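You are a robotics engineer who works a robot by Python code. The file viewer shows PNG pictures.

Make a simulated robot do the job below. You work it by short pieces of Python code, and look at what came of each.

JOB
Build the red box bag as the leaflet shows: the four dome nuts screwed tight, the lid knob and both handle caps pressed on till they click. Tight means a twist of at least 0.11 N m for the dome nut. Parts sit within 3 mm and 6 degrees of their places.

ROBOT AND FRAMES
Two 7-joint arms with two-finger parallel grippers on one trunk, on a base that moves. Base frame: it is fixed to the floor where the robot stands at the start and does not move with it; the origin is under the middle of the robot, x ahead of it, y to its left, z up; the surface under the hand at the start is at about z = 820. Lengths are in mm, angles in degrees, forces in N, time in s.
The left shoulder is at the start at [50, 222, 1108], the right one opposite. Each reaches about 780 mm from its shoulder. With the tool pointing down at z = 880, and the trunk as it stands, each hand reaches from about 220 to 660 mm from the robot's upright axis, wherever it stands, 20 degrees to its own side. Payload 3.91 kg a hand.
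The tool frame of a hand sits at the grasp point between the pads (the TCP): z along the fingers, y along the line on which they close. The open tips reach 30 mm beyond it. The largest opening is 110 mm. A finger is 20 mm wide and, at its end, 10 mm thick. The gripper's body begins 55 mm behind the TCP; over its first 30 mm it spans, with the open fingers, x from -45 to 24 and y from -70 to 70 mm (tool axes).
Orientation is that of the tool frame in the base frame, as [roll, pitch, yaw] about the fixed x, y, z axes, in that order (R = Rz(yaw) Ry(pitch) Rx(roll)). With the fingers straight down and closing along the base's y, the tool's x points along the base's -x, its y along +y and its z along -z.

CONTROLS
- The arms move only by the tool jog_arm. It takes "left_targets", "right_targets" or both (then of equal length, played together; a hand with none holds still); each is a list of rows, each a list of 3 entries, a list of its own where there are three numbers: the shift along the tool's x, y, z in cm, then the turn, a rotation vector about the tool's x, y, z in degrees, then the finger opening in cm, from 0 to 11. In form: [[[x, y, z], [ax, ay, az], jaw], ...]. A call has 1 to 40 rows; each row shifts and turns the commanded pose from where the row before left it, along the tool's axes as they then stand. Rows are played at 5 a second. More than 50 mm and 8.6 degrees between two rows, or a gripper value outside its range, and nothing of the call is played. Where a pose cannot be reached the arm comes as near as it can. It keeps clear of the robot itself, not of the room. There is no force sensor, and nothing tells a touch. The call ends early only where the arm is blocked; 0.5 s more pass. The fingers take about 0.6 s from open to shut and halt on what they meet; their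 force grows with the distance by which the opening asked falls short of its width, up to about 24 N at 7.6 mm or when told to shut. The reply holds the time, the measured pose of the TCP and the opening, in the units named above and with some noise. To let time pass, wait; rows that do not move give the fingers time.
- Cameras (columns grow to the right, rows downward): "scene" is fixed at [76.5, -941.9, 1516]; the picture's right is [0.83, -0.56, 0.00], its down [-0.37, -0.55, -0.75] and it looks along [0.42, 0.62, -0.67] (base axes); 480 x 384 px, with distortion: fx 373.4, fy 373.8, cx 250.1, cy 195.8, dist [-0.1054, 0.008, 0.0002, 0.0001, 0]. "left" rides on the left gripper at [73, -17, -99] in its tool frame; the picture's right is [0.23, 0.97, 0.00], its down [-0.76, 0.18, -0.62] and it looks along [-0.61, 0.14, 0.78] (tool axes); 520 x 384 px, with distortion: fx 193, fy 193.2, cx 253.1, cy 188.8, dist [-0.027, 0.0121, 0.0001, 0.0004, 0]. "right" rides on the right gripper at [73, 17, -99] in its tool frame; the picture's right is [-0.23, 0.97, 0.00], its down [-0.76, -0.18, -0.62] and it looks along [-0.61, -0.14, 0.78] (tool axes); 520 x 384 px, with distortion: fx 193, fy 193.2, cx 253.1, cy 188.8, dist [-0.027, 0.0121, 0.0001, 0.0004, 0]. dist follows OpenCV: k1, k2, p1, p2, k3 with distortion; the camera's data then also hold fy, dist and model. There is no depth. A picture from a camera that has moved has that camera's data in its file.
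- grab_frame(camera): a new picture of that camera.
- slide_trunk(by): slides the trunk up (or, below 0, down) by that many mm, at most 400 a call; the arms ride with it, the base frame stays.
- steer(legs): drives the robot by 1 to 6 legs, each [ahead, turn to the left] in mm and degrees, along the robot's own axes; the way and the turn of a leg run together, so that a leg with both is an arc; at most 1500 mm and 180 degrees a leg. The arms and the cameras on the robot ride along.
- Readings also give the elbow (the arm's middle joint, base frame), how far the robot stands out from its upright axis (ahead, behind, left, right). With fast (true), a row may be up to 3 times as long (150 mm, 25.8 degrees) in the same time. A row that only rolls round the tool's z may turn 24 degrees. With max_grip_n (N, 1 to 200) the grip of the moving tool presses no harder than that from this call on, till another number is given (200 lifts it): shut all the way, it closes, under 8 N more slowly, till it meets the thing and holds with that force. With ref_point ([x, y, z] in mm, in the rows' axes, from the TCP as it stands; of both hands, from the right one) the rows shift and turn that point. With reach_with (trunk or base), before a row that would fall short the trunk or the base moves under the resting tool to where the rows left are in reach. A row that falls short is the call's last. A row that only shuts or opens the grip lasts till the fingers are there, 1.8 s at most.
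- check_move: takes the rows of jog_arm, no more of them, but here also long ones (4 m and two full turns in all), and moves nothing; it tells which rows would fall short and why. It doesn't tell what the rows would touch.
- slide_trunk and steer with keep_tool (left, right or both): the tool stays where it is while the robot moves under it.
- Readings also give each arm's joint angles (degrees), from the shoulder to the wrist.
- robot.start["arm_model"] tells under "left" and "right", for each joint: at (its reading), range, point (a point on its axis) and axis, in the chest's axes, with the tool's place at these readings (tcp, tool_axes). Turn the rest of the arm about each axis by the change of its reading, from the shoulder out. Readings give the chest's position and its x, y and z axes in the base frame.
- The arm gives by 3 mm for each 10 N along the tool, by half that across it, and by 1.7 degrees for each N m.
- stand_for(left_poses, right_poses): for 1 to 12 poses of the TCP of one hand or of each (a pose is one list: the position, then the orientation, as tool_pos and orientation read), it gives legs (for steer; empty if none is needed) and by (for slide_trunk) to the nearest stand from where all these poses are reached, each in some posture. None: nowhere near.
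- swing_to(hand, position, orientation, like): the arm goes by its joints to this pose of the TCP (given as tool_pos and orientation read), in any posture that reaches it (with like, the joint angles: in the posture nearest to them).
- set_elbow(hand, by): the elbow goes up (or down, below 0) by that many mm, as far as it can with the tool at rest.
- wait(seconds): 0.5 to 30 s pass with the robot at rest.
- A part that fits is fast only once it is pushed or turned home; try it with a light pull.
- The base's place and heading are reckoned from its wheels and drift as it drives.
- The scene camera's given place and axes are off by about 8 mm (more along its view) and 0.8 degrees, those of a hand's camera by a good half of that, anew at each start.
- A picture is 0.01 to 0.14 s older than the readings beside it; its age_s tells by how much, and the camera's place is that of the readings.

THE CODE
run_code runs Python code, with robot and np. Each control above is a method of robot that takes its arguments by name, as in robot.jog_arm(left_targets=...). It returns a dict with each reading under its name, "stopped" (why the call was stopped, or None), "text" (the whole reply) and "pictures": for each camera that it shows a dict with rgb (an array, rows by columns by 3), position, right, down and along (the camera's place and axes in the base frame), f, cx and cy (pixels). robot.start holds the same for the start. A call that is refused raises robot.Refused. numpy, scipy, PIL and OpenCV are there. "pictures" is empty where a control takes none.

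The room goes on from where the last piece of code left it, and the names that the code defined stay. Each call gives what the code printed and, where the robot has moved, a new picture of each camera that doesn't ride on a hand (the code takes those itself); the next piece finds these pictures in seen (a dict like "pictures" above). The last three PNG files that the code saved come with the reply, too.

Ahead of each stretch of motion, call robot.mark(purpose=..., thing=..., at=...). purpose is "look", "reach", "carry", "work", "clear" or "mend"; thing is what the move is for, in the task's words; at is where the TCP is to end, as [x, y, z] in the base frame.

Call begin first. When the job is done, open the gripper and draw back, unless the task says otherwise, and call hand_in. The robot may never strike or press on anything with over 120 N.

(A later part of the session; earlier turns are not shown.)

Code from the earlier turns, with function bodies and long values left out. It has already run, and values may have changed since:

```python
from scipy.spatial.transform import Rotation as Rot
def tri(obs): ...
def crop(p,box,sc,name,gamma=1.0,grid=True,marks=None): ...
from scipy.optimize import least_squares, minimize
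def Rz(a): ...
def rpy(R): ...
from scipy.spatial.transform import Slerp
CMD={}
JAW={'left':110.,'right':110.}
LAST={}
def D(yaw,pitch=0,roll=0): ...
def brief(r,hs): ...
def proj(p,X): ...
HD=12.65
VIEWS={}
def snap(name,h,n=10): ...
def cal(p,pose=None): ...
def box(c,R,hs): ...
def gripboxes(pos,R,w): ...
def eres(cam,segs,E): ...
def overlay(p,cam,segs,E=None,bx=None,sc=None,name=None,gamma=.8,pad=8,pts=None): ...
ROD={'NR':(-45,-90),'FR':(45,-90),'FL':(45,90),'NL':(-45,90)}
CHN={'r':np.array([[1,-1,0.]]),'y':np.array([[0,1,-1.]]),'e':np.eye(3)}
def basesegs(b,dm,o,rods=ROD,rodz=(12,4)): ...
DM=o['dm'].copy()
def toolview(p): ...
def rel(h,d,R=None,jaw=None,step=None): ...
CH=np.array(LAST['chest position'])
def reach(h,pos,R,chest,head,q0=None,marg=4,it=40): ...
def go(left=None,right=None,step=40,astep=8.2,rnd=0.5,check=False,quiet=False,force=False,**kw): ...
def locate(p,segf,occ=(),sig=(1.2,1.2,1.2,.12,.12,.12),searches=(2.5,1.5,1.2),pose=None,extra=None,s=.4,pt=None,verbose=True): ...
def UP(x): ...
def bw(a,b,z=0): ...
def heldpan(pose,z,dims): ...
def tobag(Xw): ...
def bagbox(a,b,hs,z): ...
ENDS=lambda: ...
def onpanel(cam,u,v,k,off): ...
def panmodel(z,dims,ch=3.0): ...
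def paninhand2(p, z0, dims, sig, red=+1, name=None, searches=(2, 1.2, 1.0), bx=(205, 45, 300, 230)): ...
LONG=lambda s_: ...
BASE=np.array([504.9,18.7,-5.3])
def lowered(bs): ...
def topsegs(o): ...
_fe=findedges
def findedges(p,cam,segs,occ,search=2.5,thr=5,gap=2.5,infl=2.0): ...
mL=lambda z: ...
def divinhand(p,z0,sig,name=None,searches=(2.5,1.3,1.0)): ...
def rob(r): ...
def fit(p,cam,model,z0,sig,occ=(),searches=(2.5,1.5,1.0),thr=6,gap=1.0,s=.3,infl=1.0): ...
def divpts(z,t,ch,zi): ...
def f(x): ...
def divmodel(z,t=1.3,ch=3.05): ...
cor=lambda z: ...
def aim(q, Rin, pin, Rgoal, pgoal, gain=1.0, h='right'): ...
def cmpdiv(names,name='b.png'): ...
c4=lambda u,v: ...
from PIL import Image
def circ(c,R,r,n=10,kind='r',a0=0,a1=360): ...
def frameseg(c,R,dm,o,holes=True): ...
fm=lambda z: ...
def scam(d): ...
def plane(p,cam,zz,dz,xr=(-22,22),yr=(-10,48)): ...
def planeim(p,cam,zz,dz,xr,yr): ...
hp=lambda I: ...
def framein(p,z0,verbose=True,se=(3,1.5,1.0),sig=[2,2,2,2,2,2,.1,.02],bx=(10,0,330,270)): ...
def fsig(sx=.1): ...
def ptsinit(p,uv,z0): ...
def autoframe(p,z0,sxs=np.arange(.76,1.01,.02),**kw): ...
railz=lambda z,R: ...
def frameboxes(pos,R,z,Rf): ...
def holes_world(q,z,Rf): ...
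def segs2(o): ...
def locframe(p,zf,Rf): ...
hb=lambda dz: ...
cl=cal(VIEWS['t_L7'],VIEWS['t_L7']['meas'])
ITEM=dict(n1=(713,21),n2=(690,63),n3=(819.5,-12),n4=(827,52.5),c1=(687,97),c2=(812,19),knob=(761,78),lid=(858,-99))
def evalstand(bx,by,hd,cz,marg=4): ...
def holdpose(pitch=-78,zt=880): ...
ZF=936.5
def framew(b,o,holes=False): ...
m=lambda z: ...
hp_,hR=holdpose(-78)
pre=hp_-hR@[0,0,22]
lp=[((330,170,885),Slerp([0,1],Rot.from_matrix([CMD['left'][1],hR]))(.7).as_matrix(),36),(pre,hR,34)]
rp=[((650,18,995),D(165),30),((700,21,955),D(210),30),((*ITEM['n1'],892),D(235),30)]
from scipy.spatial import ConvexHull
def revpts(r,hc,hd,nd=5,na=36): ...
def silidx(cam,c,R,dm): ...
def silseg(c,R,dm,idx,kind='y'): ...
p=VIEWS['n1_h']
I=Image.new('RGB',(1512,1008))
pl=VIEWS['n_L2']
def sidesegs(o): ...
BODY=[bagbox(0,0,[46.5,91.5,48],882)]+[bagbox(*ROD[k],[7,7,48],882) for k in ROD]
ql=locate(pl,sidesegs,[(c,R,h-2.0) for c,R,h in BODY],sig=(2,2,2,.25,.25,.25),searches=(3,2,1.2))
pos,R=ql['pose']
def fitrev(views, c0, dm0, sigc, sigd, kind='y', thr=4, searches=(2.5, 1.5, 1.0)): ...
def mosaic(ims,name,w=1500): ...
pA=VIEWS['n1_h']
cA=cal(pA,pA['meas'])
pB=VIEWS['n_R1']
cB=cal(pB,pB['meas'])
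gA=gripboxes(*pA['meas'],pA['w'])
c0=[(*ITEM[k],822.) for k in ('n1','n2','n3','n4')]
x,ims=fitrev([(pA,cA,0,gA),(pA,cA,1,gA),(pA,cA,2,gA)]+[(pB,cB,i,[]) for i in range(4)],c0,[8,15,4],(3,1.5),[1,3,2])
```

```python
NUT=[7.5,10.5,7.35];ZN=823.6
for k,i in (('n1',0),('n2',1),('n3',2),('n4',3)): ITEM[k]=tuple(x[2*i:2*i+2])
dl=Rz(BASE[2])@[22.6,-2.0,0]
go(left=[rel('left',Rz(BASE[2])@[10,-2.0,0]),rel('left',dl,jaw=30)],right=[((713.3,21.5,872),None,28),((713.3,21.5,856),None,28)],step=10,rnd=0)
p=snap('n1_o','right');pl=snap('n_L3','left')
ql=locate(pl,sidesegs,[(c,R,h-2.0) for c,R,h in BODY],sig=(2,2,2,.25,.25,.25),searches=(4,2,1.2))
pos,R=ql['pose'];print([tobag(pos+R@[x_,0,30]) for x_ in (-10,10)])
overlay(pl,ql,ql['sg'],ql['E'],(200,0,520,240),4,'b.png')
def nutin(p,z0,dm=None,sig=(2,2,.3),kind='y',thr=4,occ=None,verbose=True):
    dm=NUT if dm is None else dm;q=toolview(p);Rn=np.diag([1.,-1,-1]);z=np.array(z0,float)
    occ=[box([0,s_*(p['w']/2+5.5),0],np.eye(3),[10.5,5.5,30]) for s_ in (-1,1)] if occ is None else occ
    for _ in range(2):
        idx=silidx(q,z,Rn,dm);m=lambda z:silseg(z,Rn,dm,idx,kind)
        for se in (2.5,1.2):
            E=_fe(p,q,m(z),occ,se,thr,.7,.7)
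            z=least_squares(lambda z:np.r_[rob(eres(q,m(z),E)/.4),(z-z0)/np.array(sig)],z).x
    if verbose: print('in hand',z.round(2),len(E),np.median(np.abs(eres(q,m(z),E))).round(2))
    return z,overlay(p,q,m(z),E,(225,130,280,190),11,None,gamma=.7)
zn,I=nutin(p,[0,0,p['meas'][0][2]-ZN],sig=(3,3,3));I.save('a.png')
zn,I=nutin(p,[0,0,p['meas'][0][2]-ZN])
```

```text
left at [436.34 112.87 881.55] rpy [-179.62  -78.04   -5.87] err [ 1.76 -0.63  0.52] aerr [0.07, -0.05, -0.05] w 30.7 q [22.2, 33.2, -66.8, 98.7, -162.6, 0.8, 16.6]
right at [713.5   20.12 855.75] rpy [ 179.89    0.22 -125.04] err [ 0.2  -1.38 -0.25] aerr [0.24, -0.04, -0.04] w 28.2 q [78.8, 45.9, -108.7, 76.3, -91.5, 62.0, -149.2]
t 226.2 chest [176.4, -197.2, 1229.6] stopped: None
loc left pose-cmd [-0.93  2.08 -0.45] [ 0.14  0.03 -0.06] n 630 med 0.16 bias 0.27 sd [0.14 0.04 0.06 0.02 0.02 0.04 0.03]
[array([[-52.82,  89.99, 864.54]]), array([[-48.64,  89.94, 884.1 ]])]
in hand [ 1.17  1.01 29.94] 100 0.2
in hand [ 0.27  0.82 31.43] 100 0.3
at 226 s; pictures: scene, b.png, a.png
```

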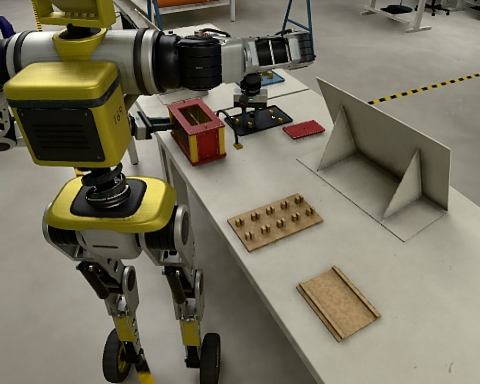

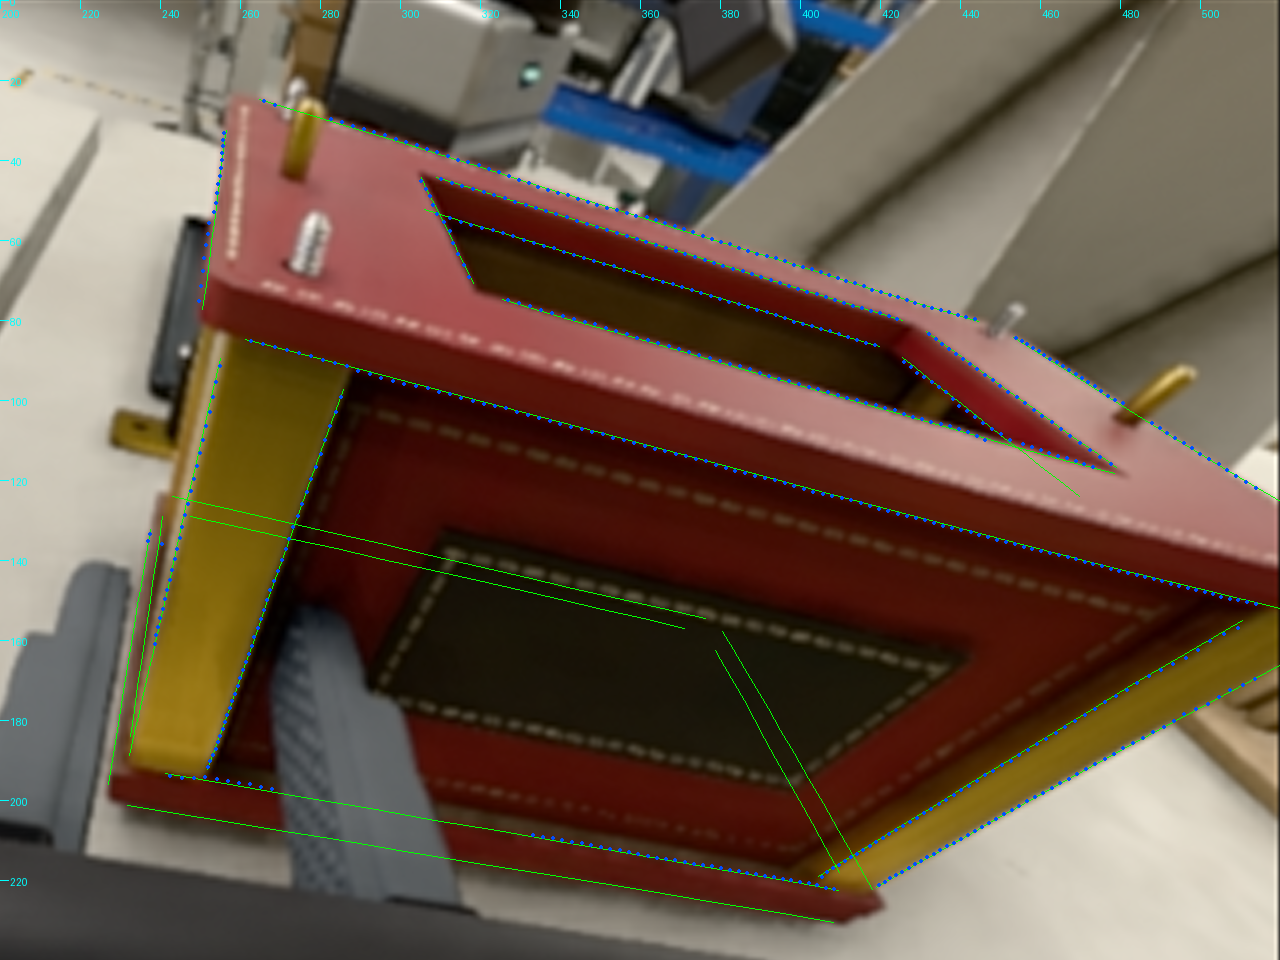

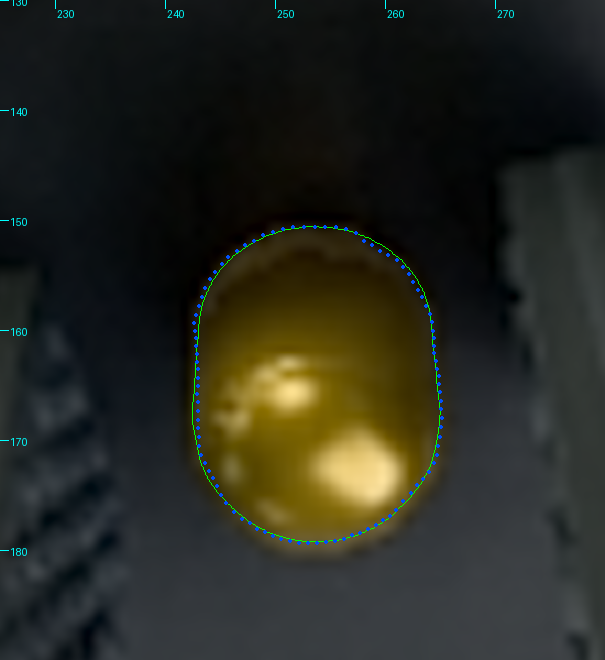

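```python
r=robot.jog_arm(left_targets=[[[0,0,0],[0,0,0],0]],right_targets=[[[0,0,0],[0,0,0],0]],max_grip_n=200);JAW['left']=JAW['right']=0;LAST.update(r);brief(r,['left','right'])
p=snap('n1_s','right');pl=snap('n_L4','left')
zn,I=nutin(p,[0.3,0,32]);crop(p,(200,110,310,210),8,'a.png',gamma=.7)
ql=locate(pl,sidesegs,[(c,R,h-2.0) for c,R,h in BODY],sig=(2,2,2,.25,.25,.25),searches=(4,2,1.2))
pos,R=ql['pose'];print([tobag(pos+R@[x_,0,30]) for x_ in (-10,10)])
crop(pl,(200,0,520,240),4,'b.png',gamma=.8)
```

```text
left at [436.25 112.95 881.57] rpy [-179.73  -78.05   -5.75] err [ 1.68 -0.55  0.54] aerr [0.05, -0.06, -0.04] w 17.3 q [22.2, 33.2, -66.8, 98.7, -162.6, 0.8, 16.6]
right at [713.28  20.14 855.65] rpy [ 179.89    0.22 -125.03] err [-0.02 -1.36 -0.35] aerr [0.24, -0.03, -0.03] w 15.1 q [78.8, 45.8, -108.7, 76.3, -91.6, 62.0, -149.2]
t 226.8 chest [176.3, -197.2, 1229.6] stopped: None
in hand [ 0.11 -0.23 31.49] 47 0.2
loc left pose-cmd [-0.91  2.27 -0.46] [ 0.1   0.02 -0.12] n 617 med 0.15 bias 0.26 sd [0.15 0.05 0.06 0.02 0.02 0.05 0.03]
[array([[-52.81,  90.15, 864.54]]), array([[-48.64,  90.11, 884.1 ]])]
at 227 s; pictures: scene, a.png, b.png
```

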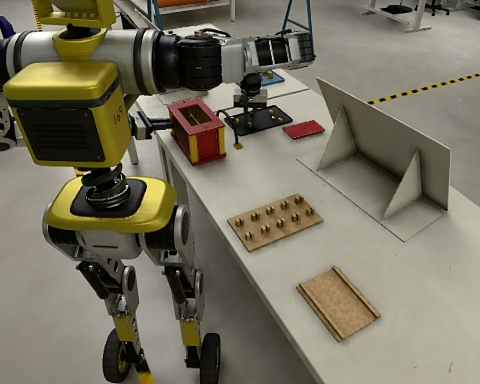

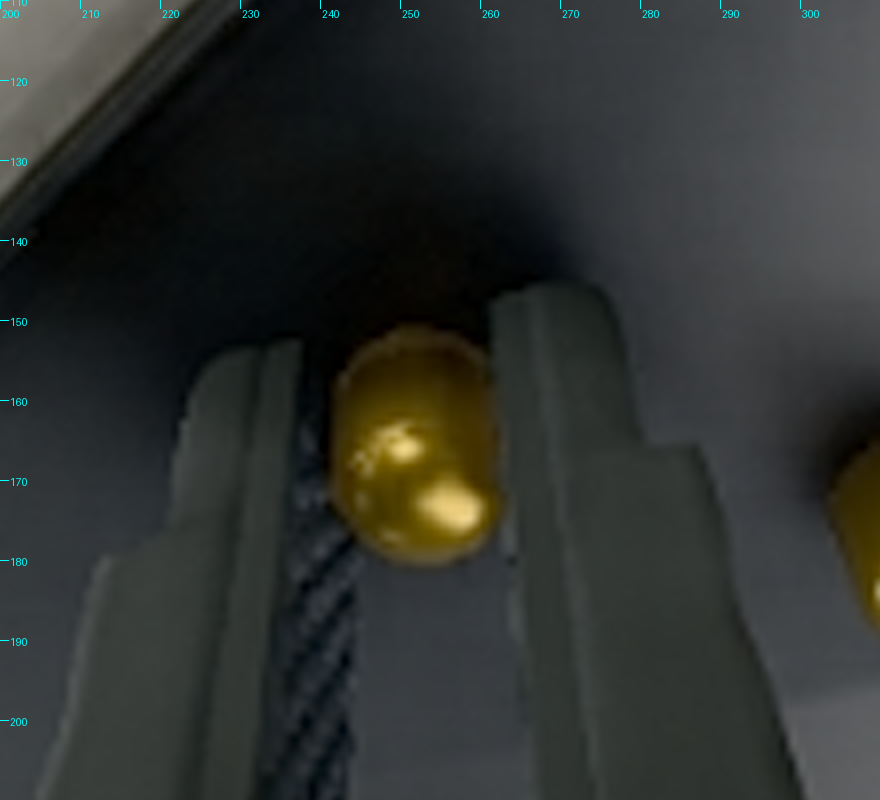

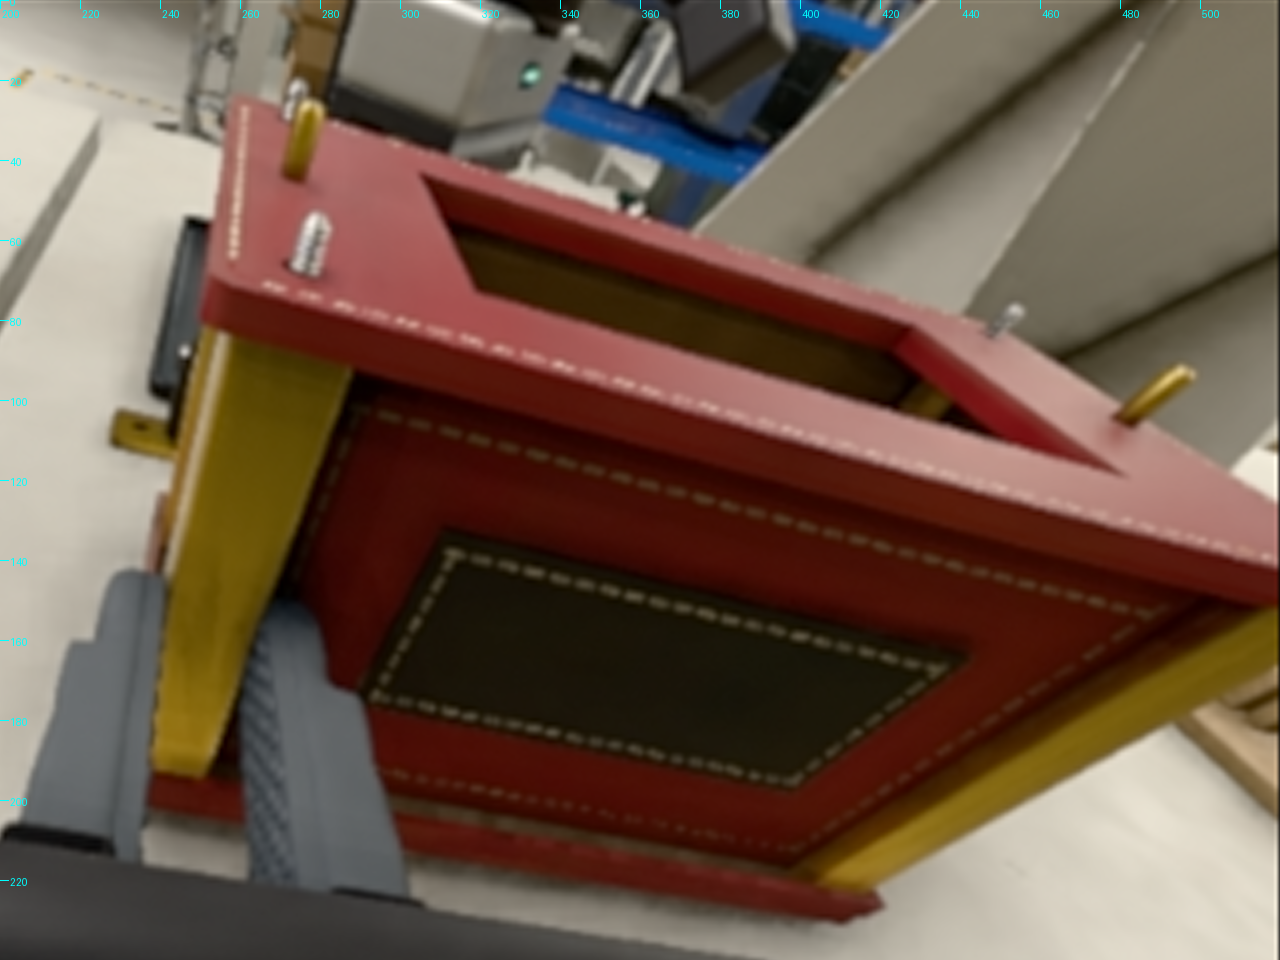

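```python
ZT=943.6
def nutpath(k,yaw,y0):
    c=CMD['right'][0];t=bw(*ROD[k],ZT+22+32)
    a=np.r_[c[:2],c[2]+45];b=np.r_[c[:2]+(t[:2]-c[:2])*.18,985];d=np.r_[c[:2]+(t[:2]-c[:2])*.7,1006]
    return [(a,None,None,25),(b,D(y0+(yaw-y0)*.15),None),(d,D(y0+(yaw-y0)*.65),None),(t,D(yaw),None,25)]
path=nutpath('NL',290,235)
for w in path: print(reach('right',w[0],w[1] if w[1] is not None else D(235),CH,HD,q0=LAST['right_joint angles'])[1].round())
robot.mark(purpose='carry',thing='dome nut',at=bw(*ROD['NL'],972).round(0).tolist())
go(right=path)
p=snap('n1_h2','right');pl=snap('n_L5','left')
crop(p,(0,0,520,384),2.4,'a.png',gamma=.8);crop(pl,(230,0,350,100),10,'b.png',gamma=.8)
```

```text
[  84.   48. -108.   81.  -90.   68. -148.]
[  94.   48. -106.   92.  -88.   77. -147.]
[  96.   34. -103.  100.  -87.   79. -152.]
[  94.   23. -103.   99.  -88.   79. -161.]
right at [468.04 111.9  997.68] rpy [-179.93   -0.03  -69.99] err [-0.51 -0.37  0.08] aerr [-0.01, -0.08, 0.01] w 15.1 q [93.7, 23.2, -101.5, 99.4, -88.4, 79.5, -160.5]
t 229.9 chest [177.3, -196.8, 1226.0] stopped: None
at 230 s; pictures: scene, a.png, b.png
```

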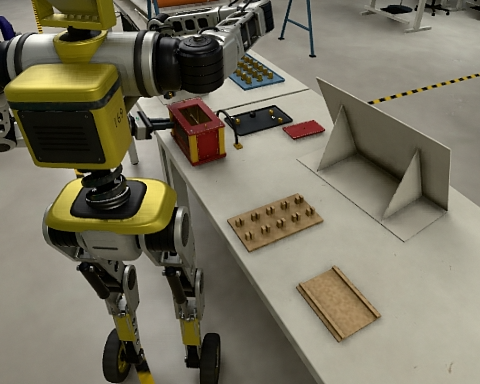

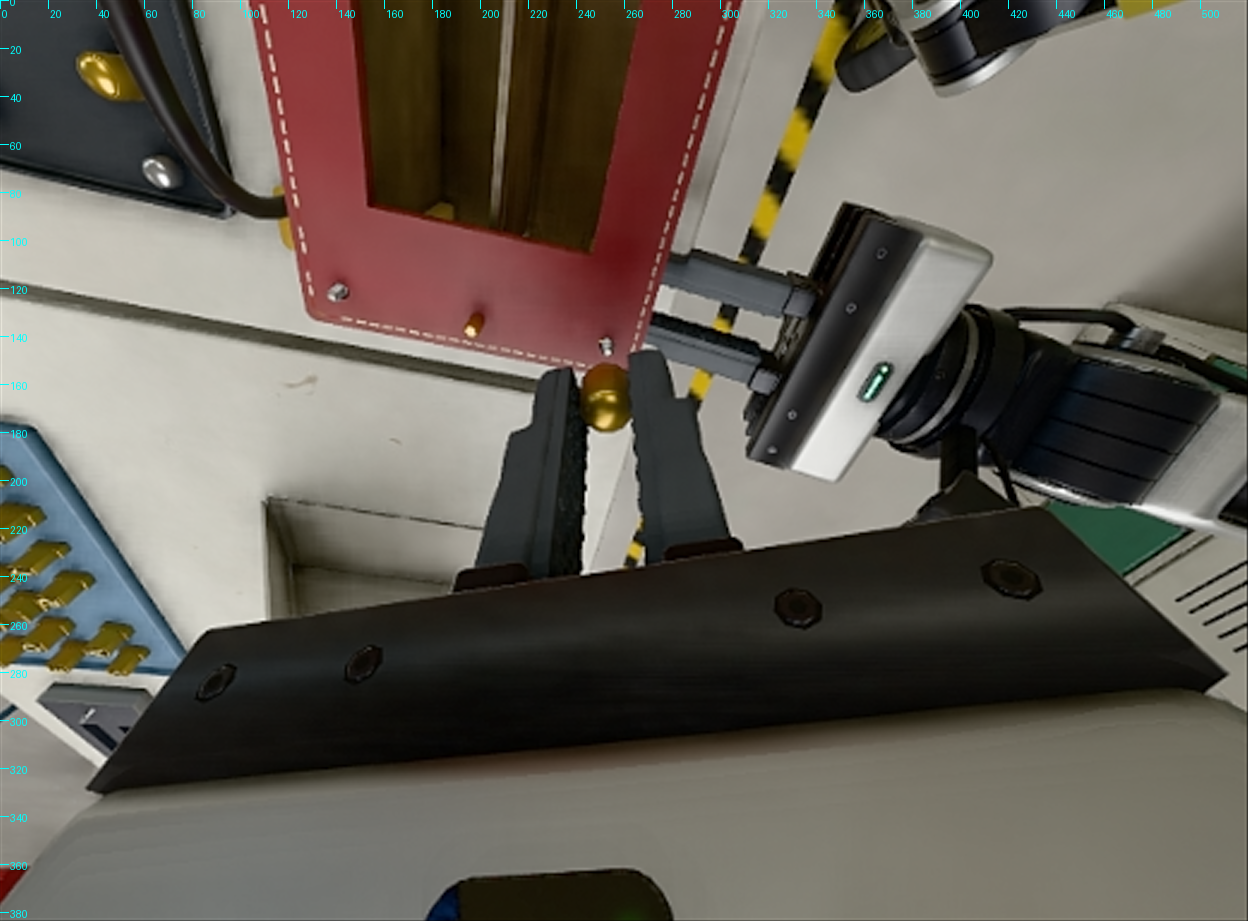

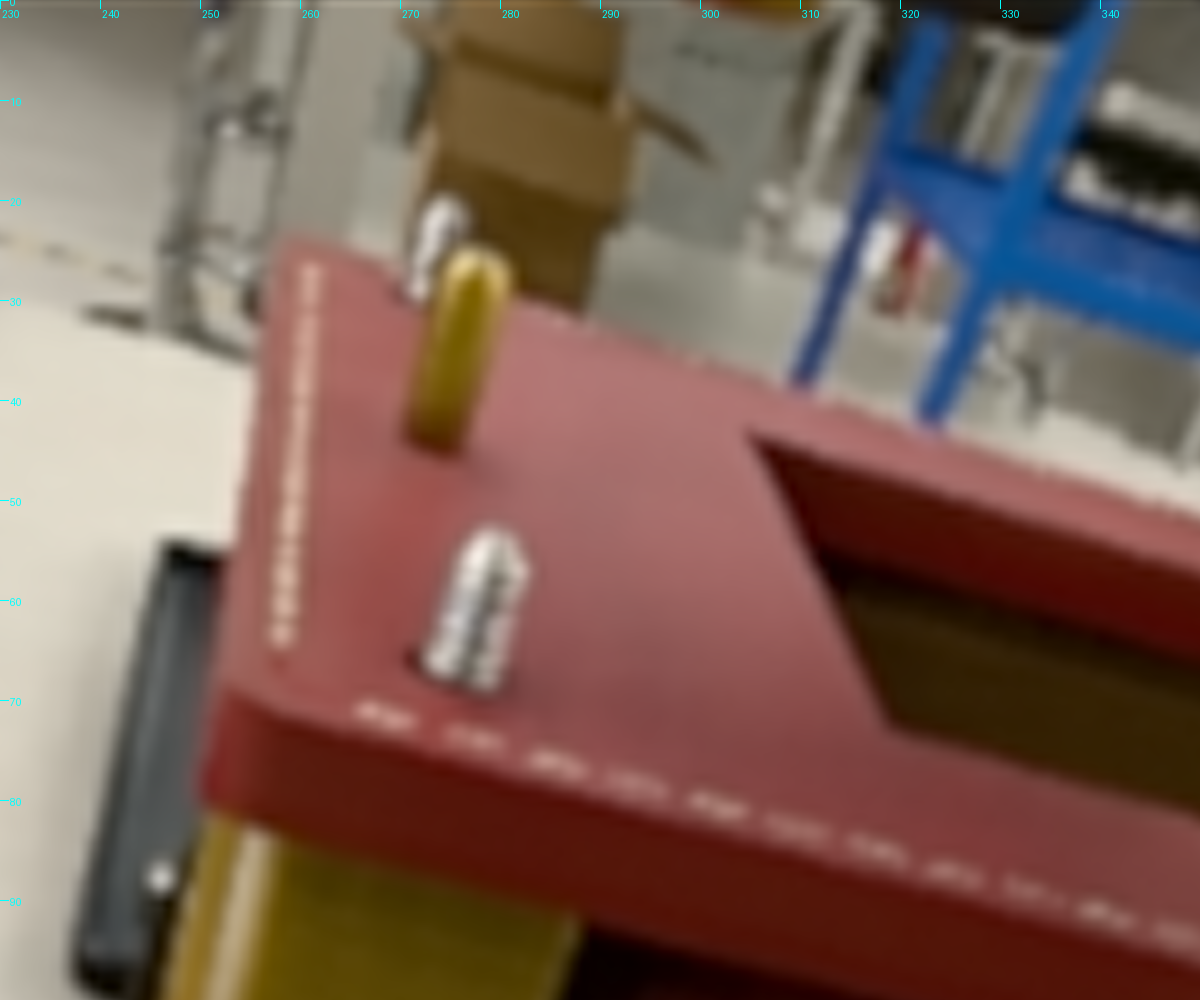

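```python
STUD=[(0,90),(0,-90)]
def topocc(): return [bagbox(*ROD[k],[2.5,2.5,4],ZF+4) for k in ROD]+[bagbox(*s,[3,3,8],ZF+8) for s in STUD]+[bagbox(*ROD[k],[8,8,10],ZF+10) for k in NUTON]
NUTON=[]
def heldocc(pos,R,r=8.5,zb=32,h=19): return [box(pos+R@[0,0,zb-h/2],R,[r,r,h/2])]
def loctop(p,extra_occ=(),held=True,**kw):
    pos0=(p['cmd'][0]+p['meas'][0]+p['read'][0])/3
    return locate(p,lambda o:framew(BASE,o),topocc()+(heldocc(pos0,p['meas'][1]) if held else [])+list(extra_occ),sig=(1.5,1.5,1.0,.1,.1,.3),searches=(3,1.5,1.0),**kw)
p=VIEWS['n1_h2'];q=loctop(p);pos,R=q['pose']
zn,I=nutin(p,[0.2,0,31.6]);print('nut bottom in bag',tobag(pos+R@zn))
I2=overlay(p,q,q['sg'],q['E'],(100,60,310,190),6,None,gamma=.8)
rods=[(bw(*ROD[k],ZF),bw(*ROD[k],ZT),'e') for k in ('NL','FL')]
I3=overlay(p,q,rods,None,(238,132,268,162),20,None,gamma=.8);I4=overlay(p,q,rods,None,(125,106,155,136),20,None,gamma=.8)
mosaic([I2,I3,I4],'a.png');I.save('b.png')
```

```text
loc right pose-cmd [ 0.22 -0.72  0.85] [-0.08 -0.03 -0.09] n 398 med 0.08 bias -0.07 sd [0.13 0.15 0.16 0.1  0.09 0.04 0.03]
in hand [-0.18  0.18 31.88] 63 0.28
nut bottom in bag [[-44.94  89.35 966.56]]
at 230 s; pictures: a.png, b.png
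```

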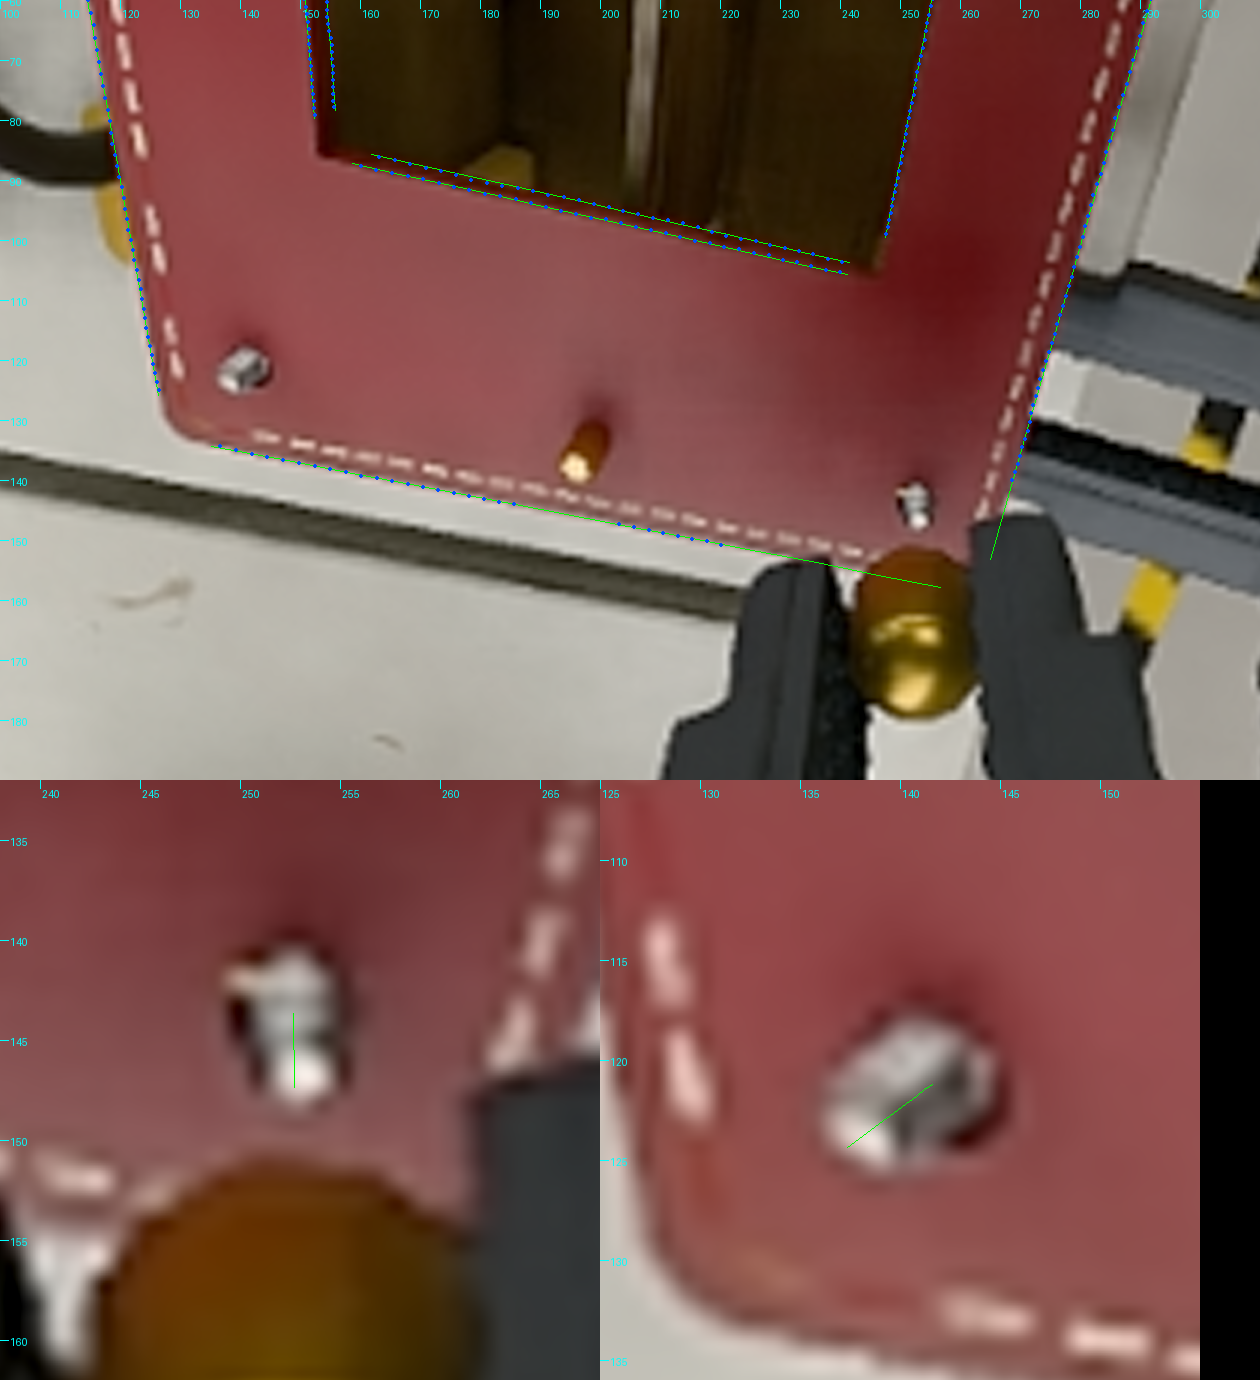

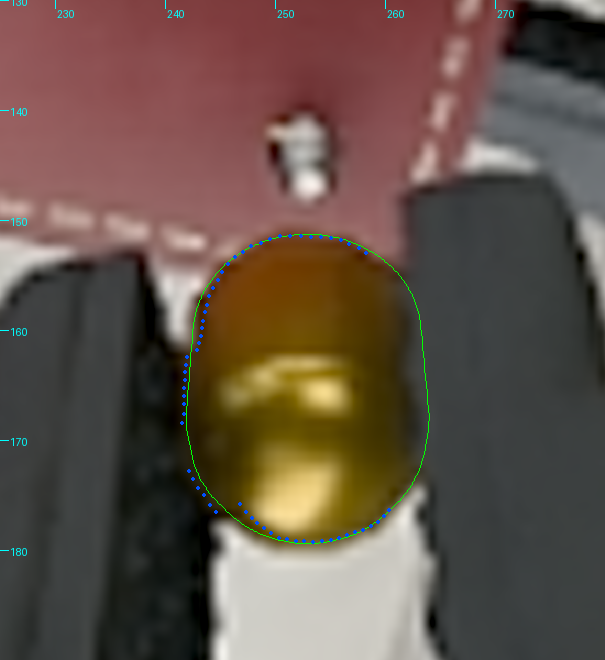

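```python
go(right=[rel('right',[0,0,-19.5])],step=8,rnd=0)
p=snap('n1_h3','right');pl=snap('n_L6','left')
q=loctop(p);pos,R=q['pose'];zn=np.array([0,0,31.8]);nb=pos+R@zn;print('nut bottom in bag',tobag(nb))
def locleft(pl,verbose=False):
    return locate(pl,sidesegs,[(c,R,h-2.0) for c,R,h in BODY]+topocc(),sig=(2,2,2,.25,.25,.25),searches=(3,2,1.2),pose=LPOSE,verbose=verbose)
LPOSE=ql['pose'];ql=locleft(pl,True)
def sideview(pl,ql,k,nb=None,sc=14,name=None,hw=26):
    u=proj(ql,[bw(*ROD[k],ZF+10)])[0];bx=(int(u[0]-hw),int(u[1]-hw-6),int(u[0]+hw),int(u[1]+hw+2))
    sg=[(bw(*ROD[k],ZF),bw(*ROD[k],ZT),'e')]
    if nb is not None: sg+=silseg(nb,np.eye(3),[7.9,11,7.35],silidx(ql,nb,np.eye(3),[7.9,11,7.35]))
    return overlay(pl,ql,sg,None,bx,sc,name,gamma=.8)
mosaic([sideview(pl,ql,'NL',nb),sideview(pl,ql,'NL')],'a.png')
```

```text
right at [469.23 112.68 979.69] rpy [-179.81    0.02  -70.1 ] err [0.68 0.41 1.59] aerr [0.09, -0.17, -0.1] w 15.1 q [91.0, 22.6, -103.3, 98.6, -91.1, 77.2, -160.2]
t 231.0 chest [176.3, -196.3, 1232.7] stopped: None
loc right pose-cmd [-0.46 -1.13  1.71] [ 0.01  0.   -0.11] n 400 med 0.09 bias -0.09 sd [0.11 0.11 0.17 0.08 0.1  0.04 0.03]
nut bottom in bag [[-45.36  88.84 948.01]]
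loc left pose-cmd [-0.97  2.4  -0.43] [ 0.09  0.02 -0.13] n 560 med 0.14 bias 0.23 sd [0.15 0.05 0.06 0.02 0.02 0.05 0.03]
at 231 s; pictures: scene, a.png
```

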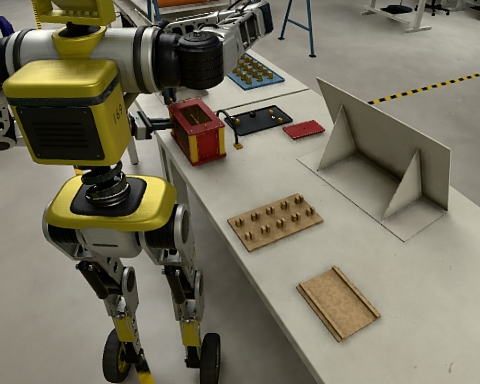

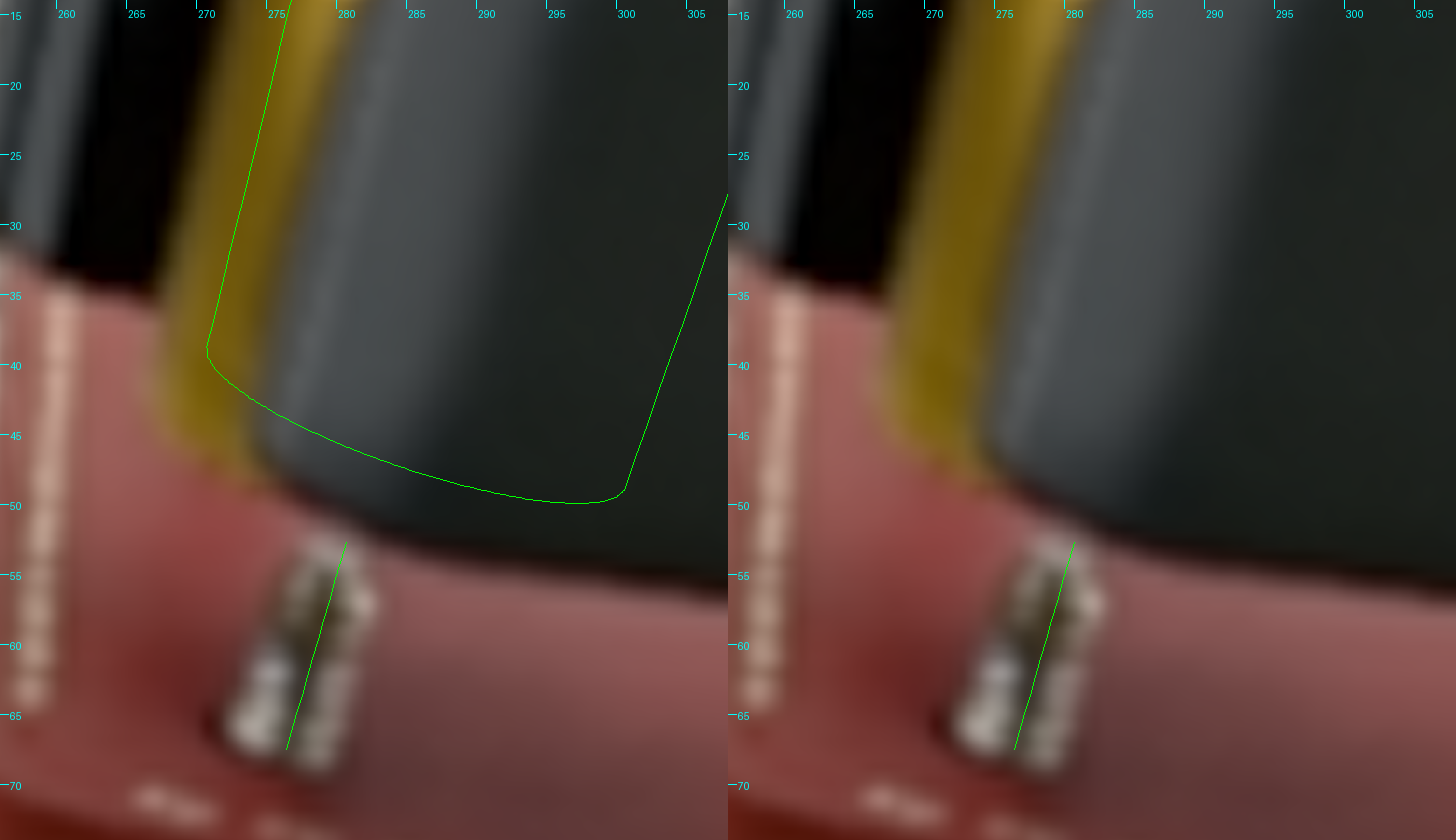

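```python
def arc(c,R,r,a0,a1,n,kind='e'): return circ(c,R,r,n,kind,a0,a1)
def nutfit2(p,q,pl,ql,z0,r=7.9,show=True,kindl='y',sig=(1.5,.3,2),hc=9):
    pos,R=q['pose'];z=np.array(z0,float);gb=[box(pos+R@[0,s_*(p['w']/2+5.5),0],R,[10.2,5.3,30.2]) for s_ in (-1,1)]
    def mr(z): return arc(pos+R@z,R,r,-45,60,8)
    def ml(z):
        c=pos+R@z;d=ql['position']-c;a=np.degrees(np.arctan2(d[1],d[0]));S_=arc(c,np.eye(3),r,a-80,a+80,16,kindl)
        for s_ in (-1,1):
            v=r*np.array([np.cos(np.radians(a+s_*86)),np.sin(np.radians(a+s_*86)),0]);S_.append((c+v+[0,0,1.5],c+v+[0,0,hc],kindl))
        return S_
    for se in (3,2,1.2):
        Er=_fe(p,q,mr(z),gb,se,5,.7,.3);El=_fe(pl,ql,ml(z),gb,se,5,.7,.6)
        z=least_squares(lambda z:np.r_[rob(eres(q,mr(z),Er)/.3),rob(eres(ql,ml(z),El)/.5),(z-z0)/np.array(sig)],z).x
    print('nut in hand',z.round(2),len(Er),len(El),'bottom in bag',tobag(pos+R@z).round(2))
    u=proj(ql,[pos+R@z])[0]
    return z,[overlay(p,q,mr(z),Er,(232,138,274,184),14,None,gamma=.8),overlay(pl,ql,ml(z),El,(int(u[0]-24),int(u[1]-24),int(u[0]+24),int(u[1]+28)),14,None,gamma=.8)]
zn,ims=nutfit2(p,q,pl,ql,[-1.1,0,33.6]);mosaic(ims,'a.png')
# rod from the side
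def rodside(pl,ql,k):
    m=lambda d:[(bw(ROD[k][0],ROD[k][1]+d[0],ZF+1),bw(ROD[k][0],ROD[k][1]+d[0],ZF+5),2.0)]
    z,E,st=fit(pl,ql,m,[0],[1],searches=(2,1));return z,st
print(rodside(pl,ql,'NL'))
```

```text
nut in hand [-1.58 -0.59 33.87] 24 40 bottom in bag [[-45.5   90.52 945.94]]
(array([0.22]), (8, 0.1))
at 231 s; pictures: a.png
```

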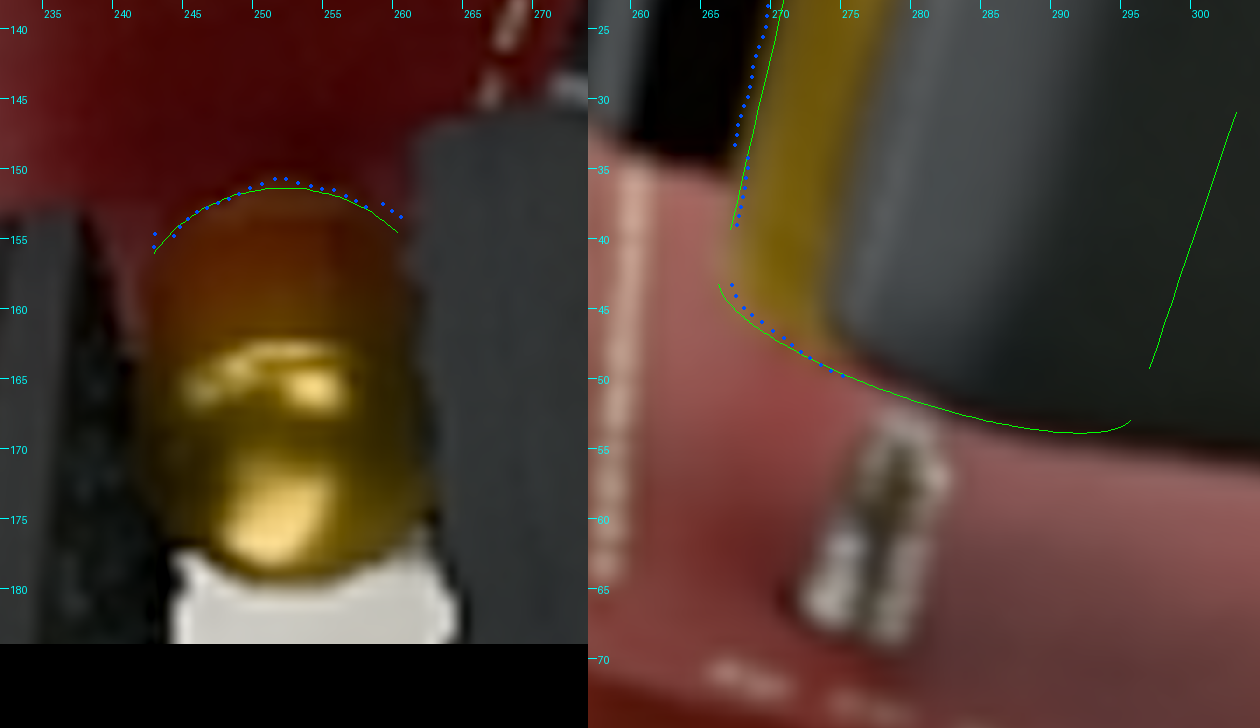

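```python
zn=np.array([-1.5,-.3,33.9])
go(right=[rel('right',Rz(BASE[2])@[.25,-.15,-2]),rel('right',Rz(BASE[2])@[.25,-.15,-6])],step=2,rnd=0)
def nutstate(name,k,fitn=True,z0=None):
    p=snap(name,'right');pl=snap(name+'L','left');q=loctop(p);ql=locleft(pl,True);pos,R=q['pose']
    ims=[]
    if fitn: z,ims=nutfit2(p,q,pl,ql,zn if z0 is None else z0,sig=(.7,.3,.7))
    else: z=zn
    print('bottom by hand',tobag(pos+R@zn).round(2),'commanded z',(p['cmd'][0]+p['cmd'][1]@zn)[2].round(2))
    mosaic(ims+[sideview(pl,ql,k)],'a.png');return p,q,pl,ql,z
p,q,pl,ql,z=nutstate('n1_h4','NL')
```

```text
right at [468.32 111.84 973.53] rpy [179.93   0.04 -70.03] err [-0.47 -0.26  1.43] aerr [0.01, 0.08, -0.03] w 15.1 q [90.3, 22.6, -103.7, 98.3, -91.8, 76.6, -160.4]
t 232.1 chest [176.2, -196.2, 1232.7] stopped: None
loc right pose-cmd [ 0.12 -1.14  0.89] [-0.13  0.14 -0.06] n 341 med 0.1 bias -0.08 sd [0.12 0.13 0.22 0.12 0.15 0.06 0.03]
loc left pose-cmd [-1.33  2.5  -0.31] [ 0.12  0.06 -0.02] n 549 med 0.12 bias 0.22 sd [0.17 0.05 0.07 0.02 0.02 0.05 0.03]
nut in hand [-1.59 -0.54 34.04] 24 32 bottom in bag [[-44.78  90.31 938.95]]
bottom by hand [[-44.96  90.12 939.09]] commanded z 938.2
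at 232 s; pictures: scene, a.png
```

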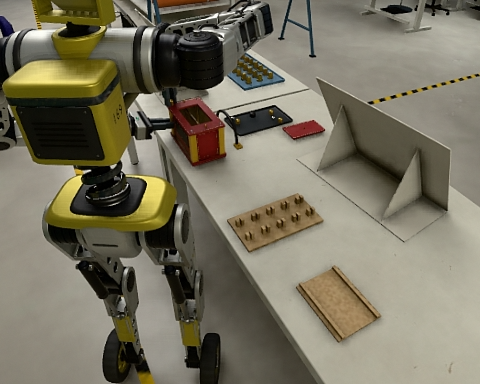

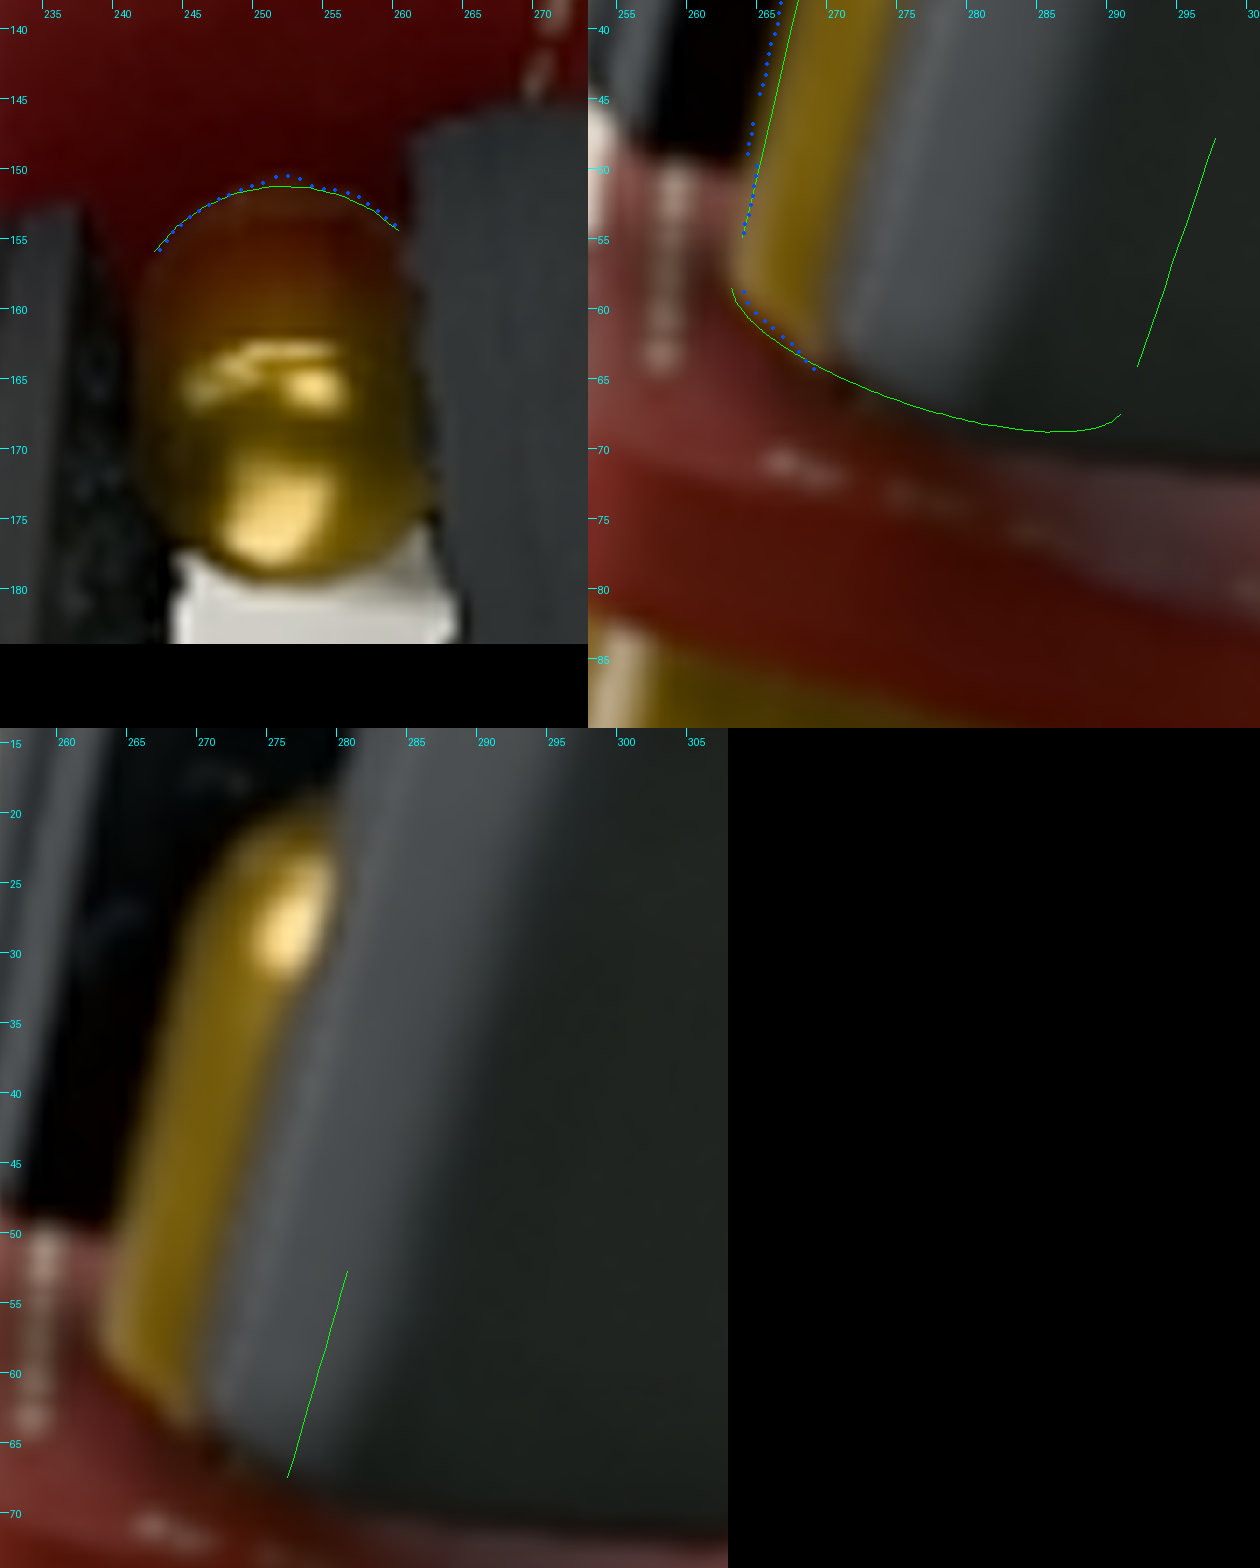

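```python
go(right=[rel('right',[0,0,-2.7])],step=1.4,rnd=0)
p,q,pl,ql,z=nutstate('n1_h5','NL')
print(LAST['text'][-600:])
```

```text
right at [468.28 111.81 973.47] rpy [179.97   0.07 -70.05] err [-0.51 -0.29  4.07] aerr [0.05, 0.06, -0.05] w 15.1 q [90.3, 22.6, -103.7, 98.3, -91.8, 76.5, -160.4]
t 232.6 chest [176.2, -196.5, 1232.8] stopped: None
loc right pose-cmd [ 0.12 -1.09  3.57] [-0.1   0.13 -0.08] n 341 med 0.09 bias -0.08 sd [0.12 0.13 0.22 0.12 0.16 0.06 0.03]
loc left pose-cmd [-1.21  2.48 -0.35] [ 0.14  0.05 -0.05] n 546 med 0.13 bias 0.22 sd [0.18 0.05 0.07 0.02 0.02 0.05 0.03]
nut in hand [-1.59 -0.52 34.04] 24 34 bottom in bag [[-44.8   90.38 938.93]]
bottom by hand [[-44.96  90.2  939.07]] commanded z 935.5
32.9, -66.9, 97.9, -162.5, 0.2, 16.2]
left_elbow: [-27.8, 147.5, 994.7]
right_tool_pos: [467.9, 111.2, 971.7]
right_orientation: [-179.9, 0.0, -70.2]
right_gripper_width: 15.1
right_joint angles: [90.3, 22.6, -103.7, 98.3, -91.8, 76.5, -160.4]
right_elbow: [632.2, -118.6, 1227.5]
right joints allow a turn about the tool's z of: [330.0, -10.0]
trunk travel left (down, up): [-475.0, 7.0]
robot x, y, heading: [175.6, -196.6, 53.7]
stands out: [480.0, 293.0, 438.0, 380.0]
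chest position: [176.2, -196.5, 1232.8]
chest axes: [[0.5939, 0.8045, 0.0003], [-0.8045, 0.5939, 0.0], [-0.0002, -0.0003, 1.0]]
at 233 s; pictures: scene, a.png
```

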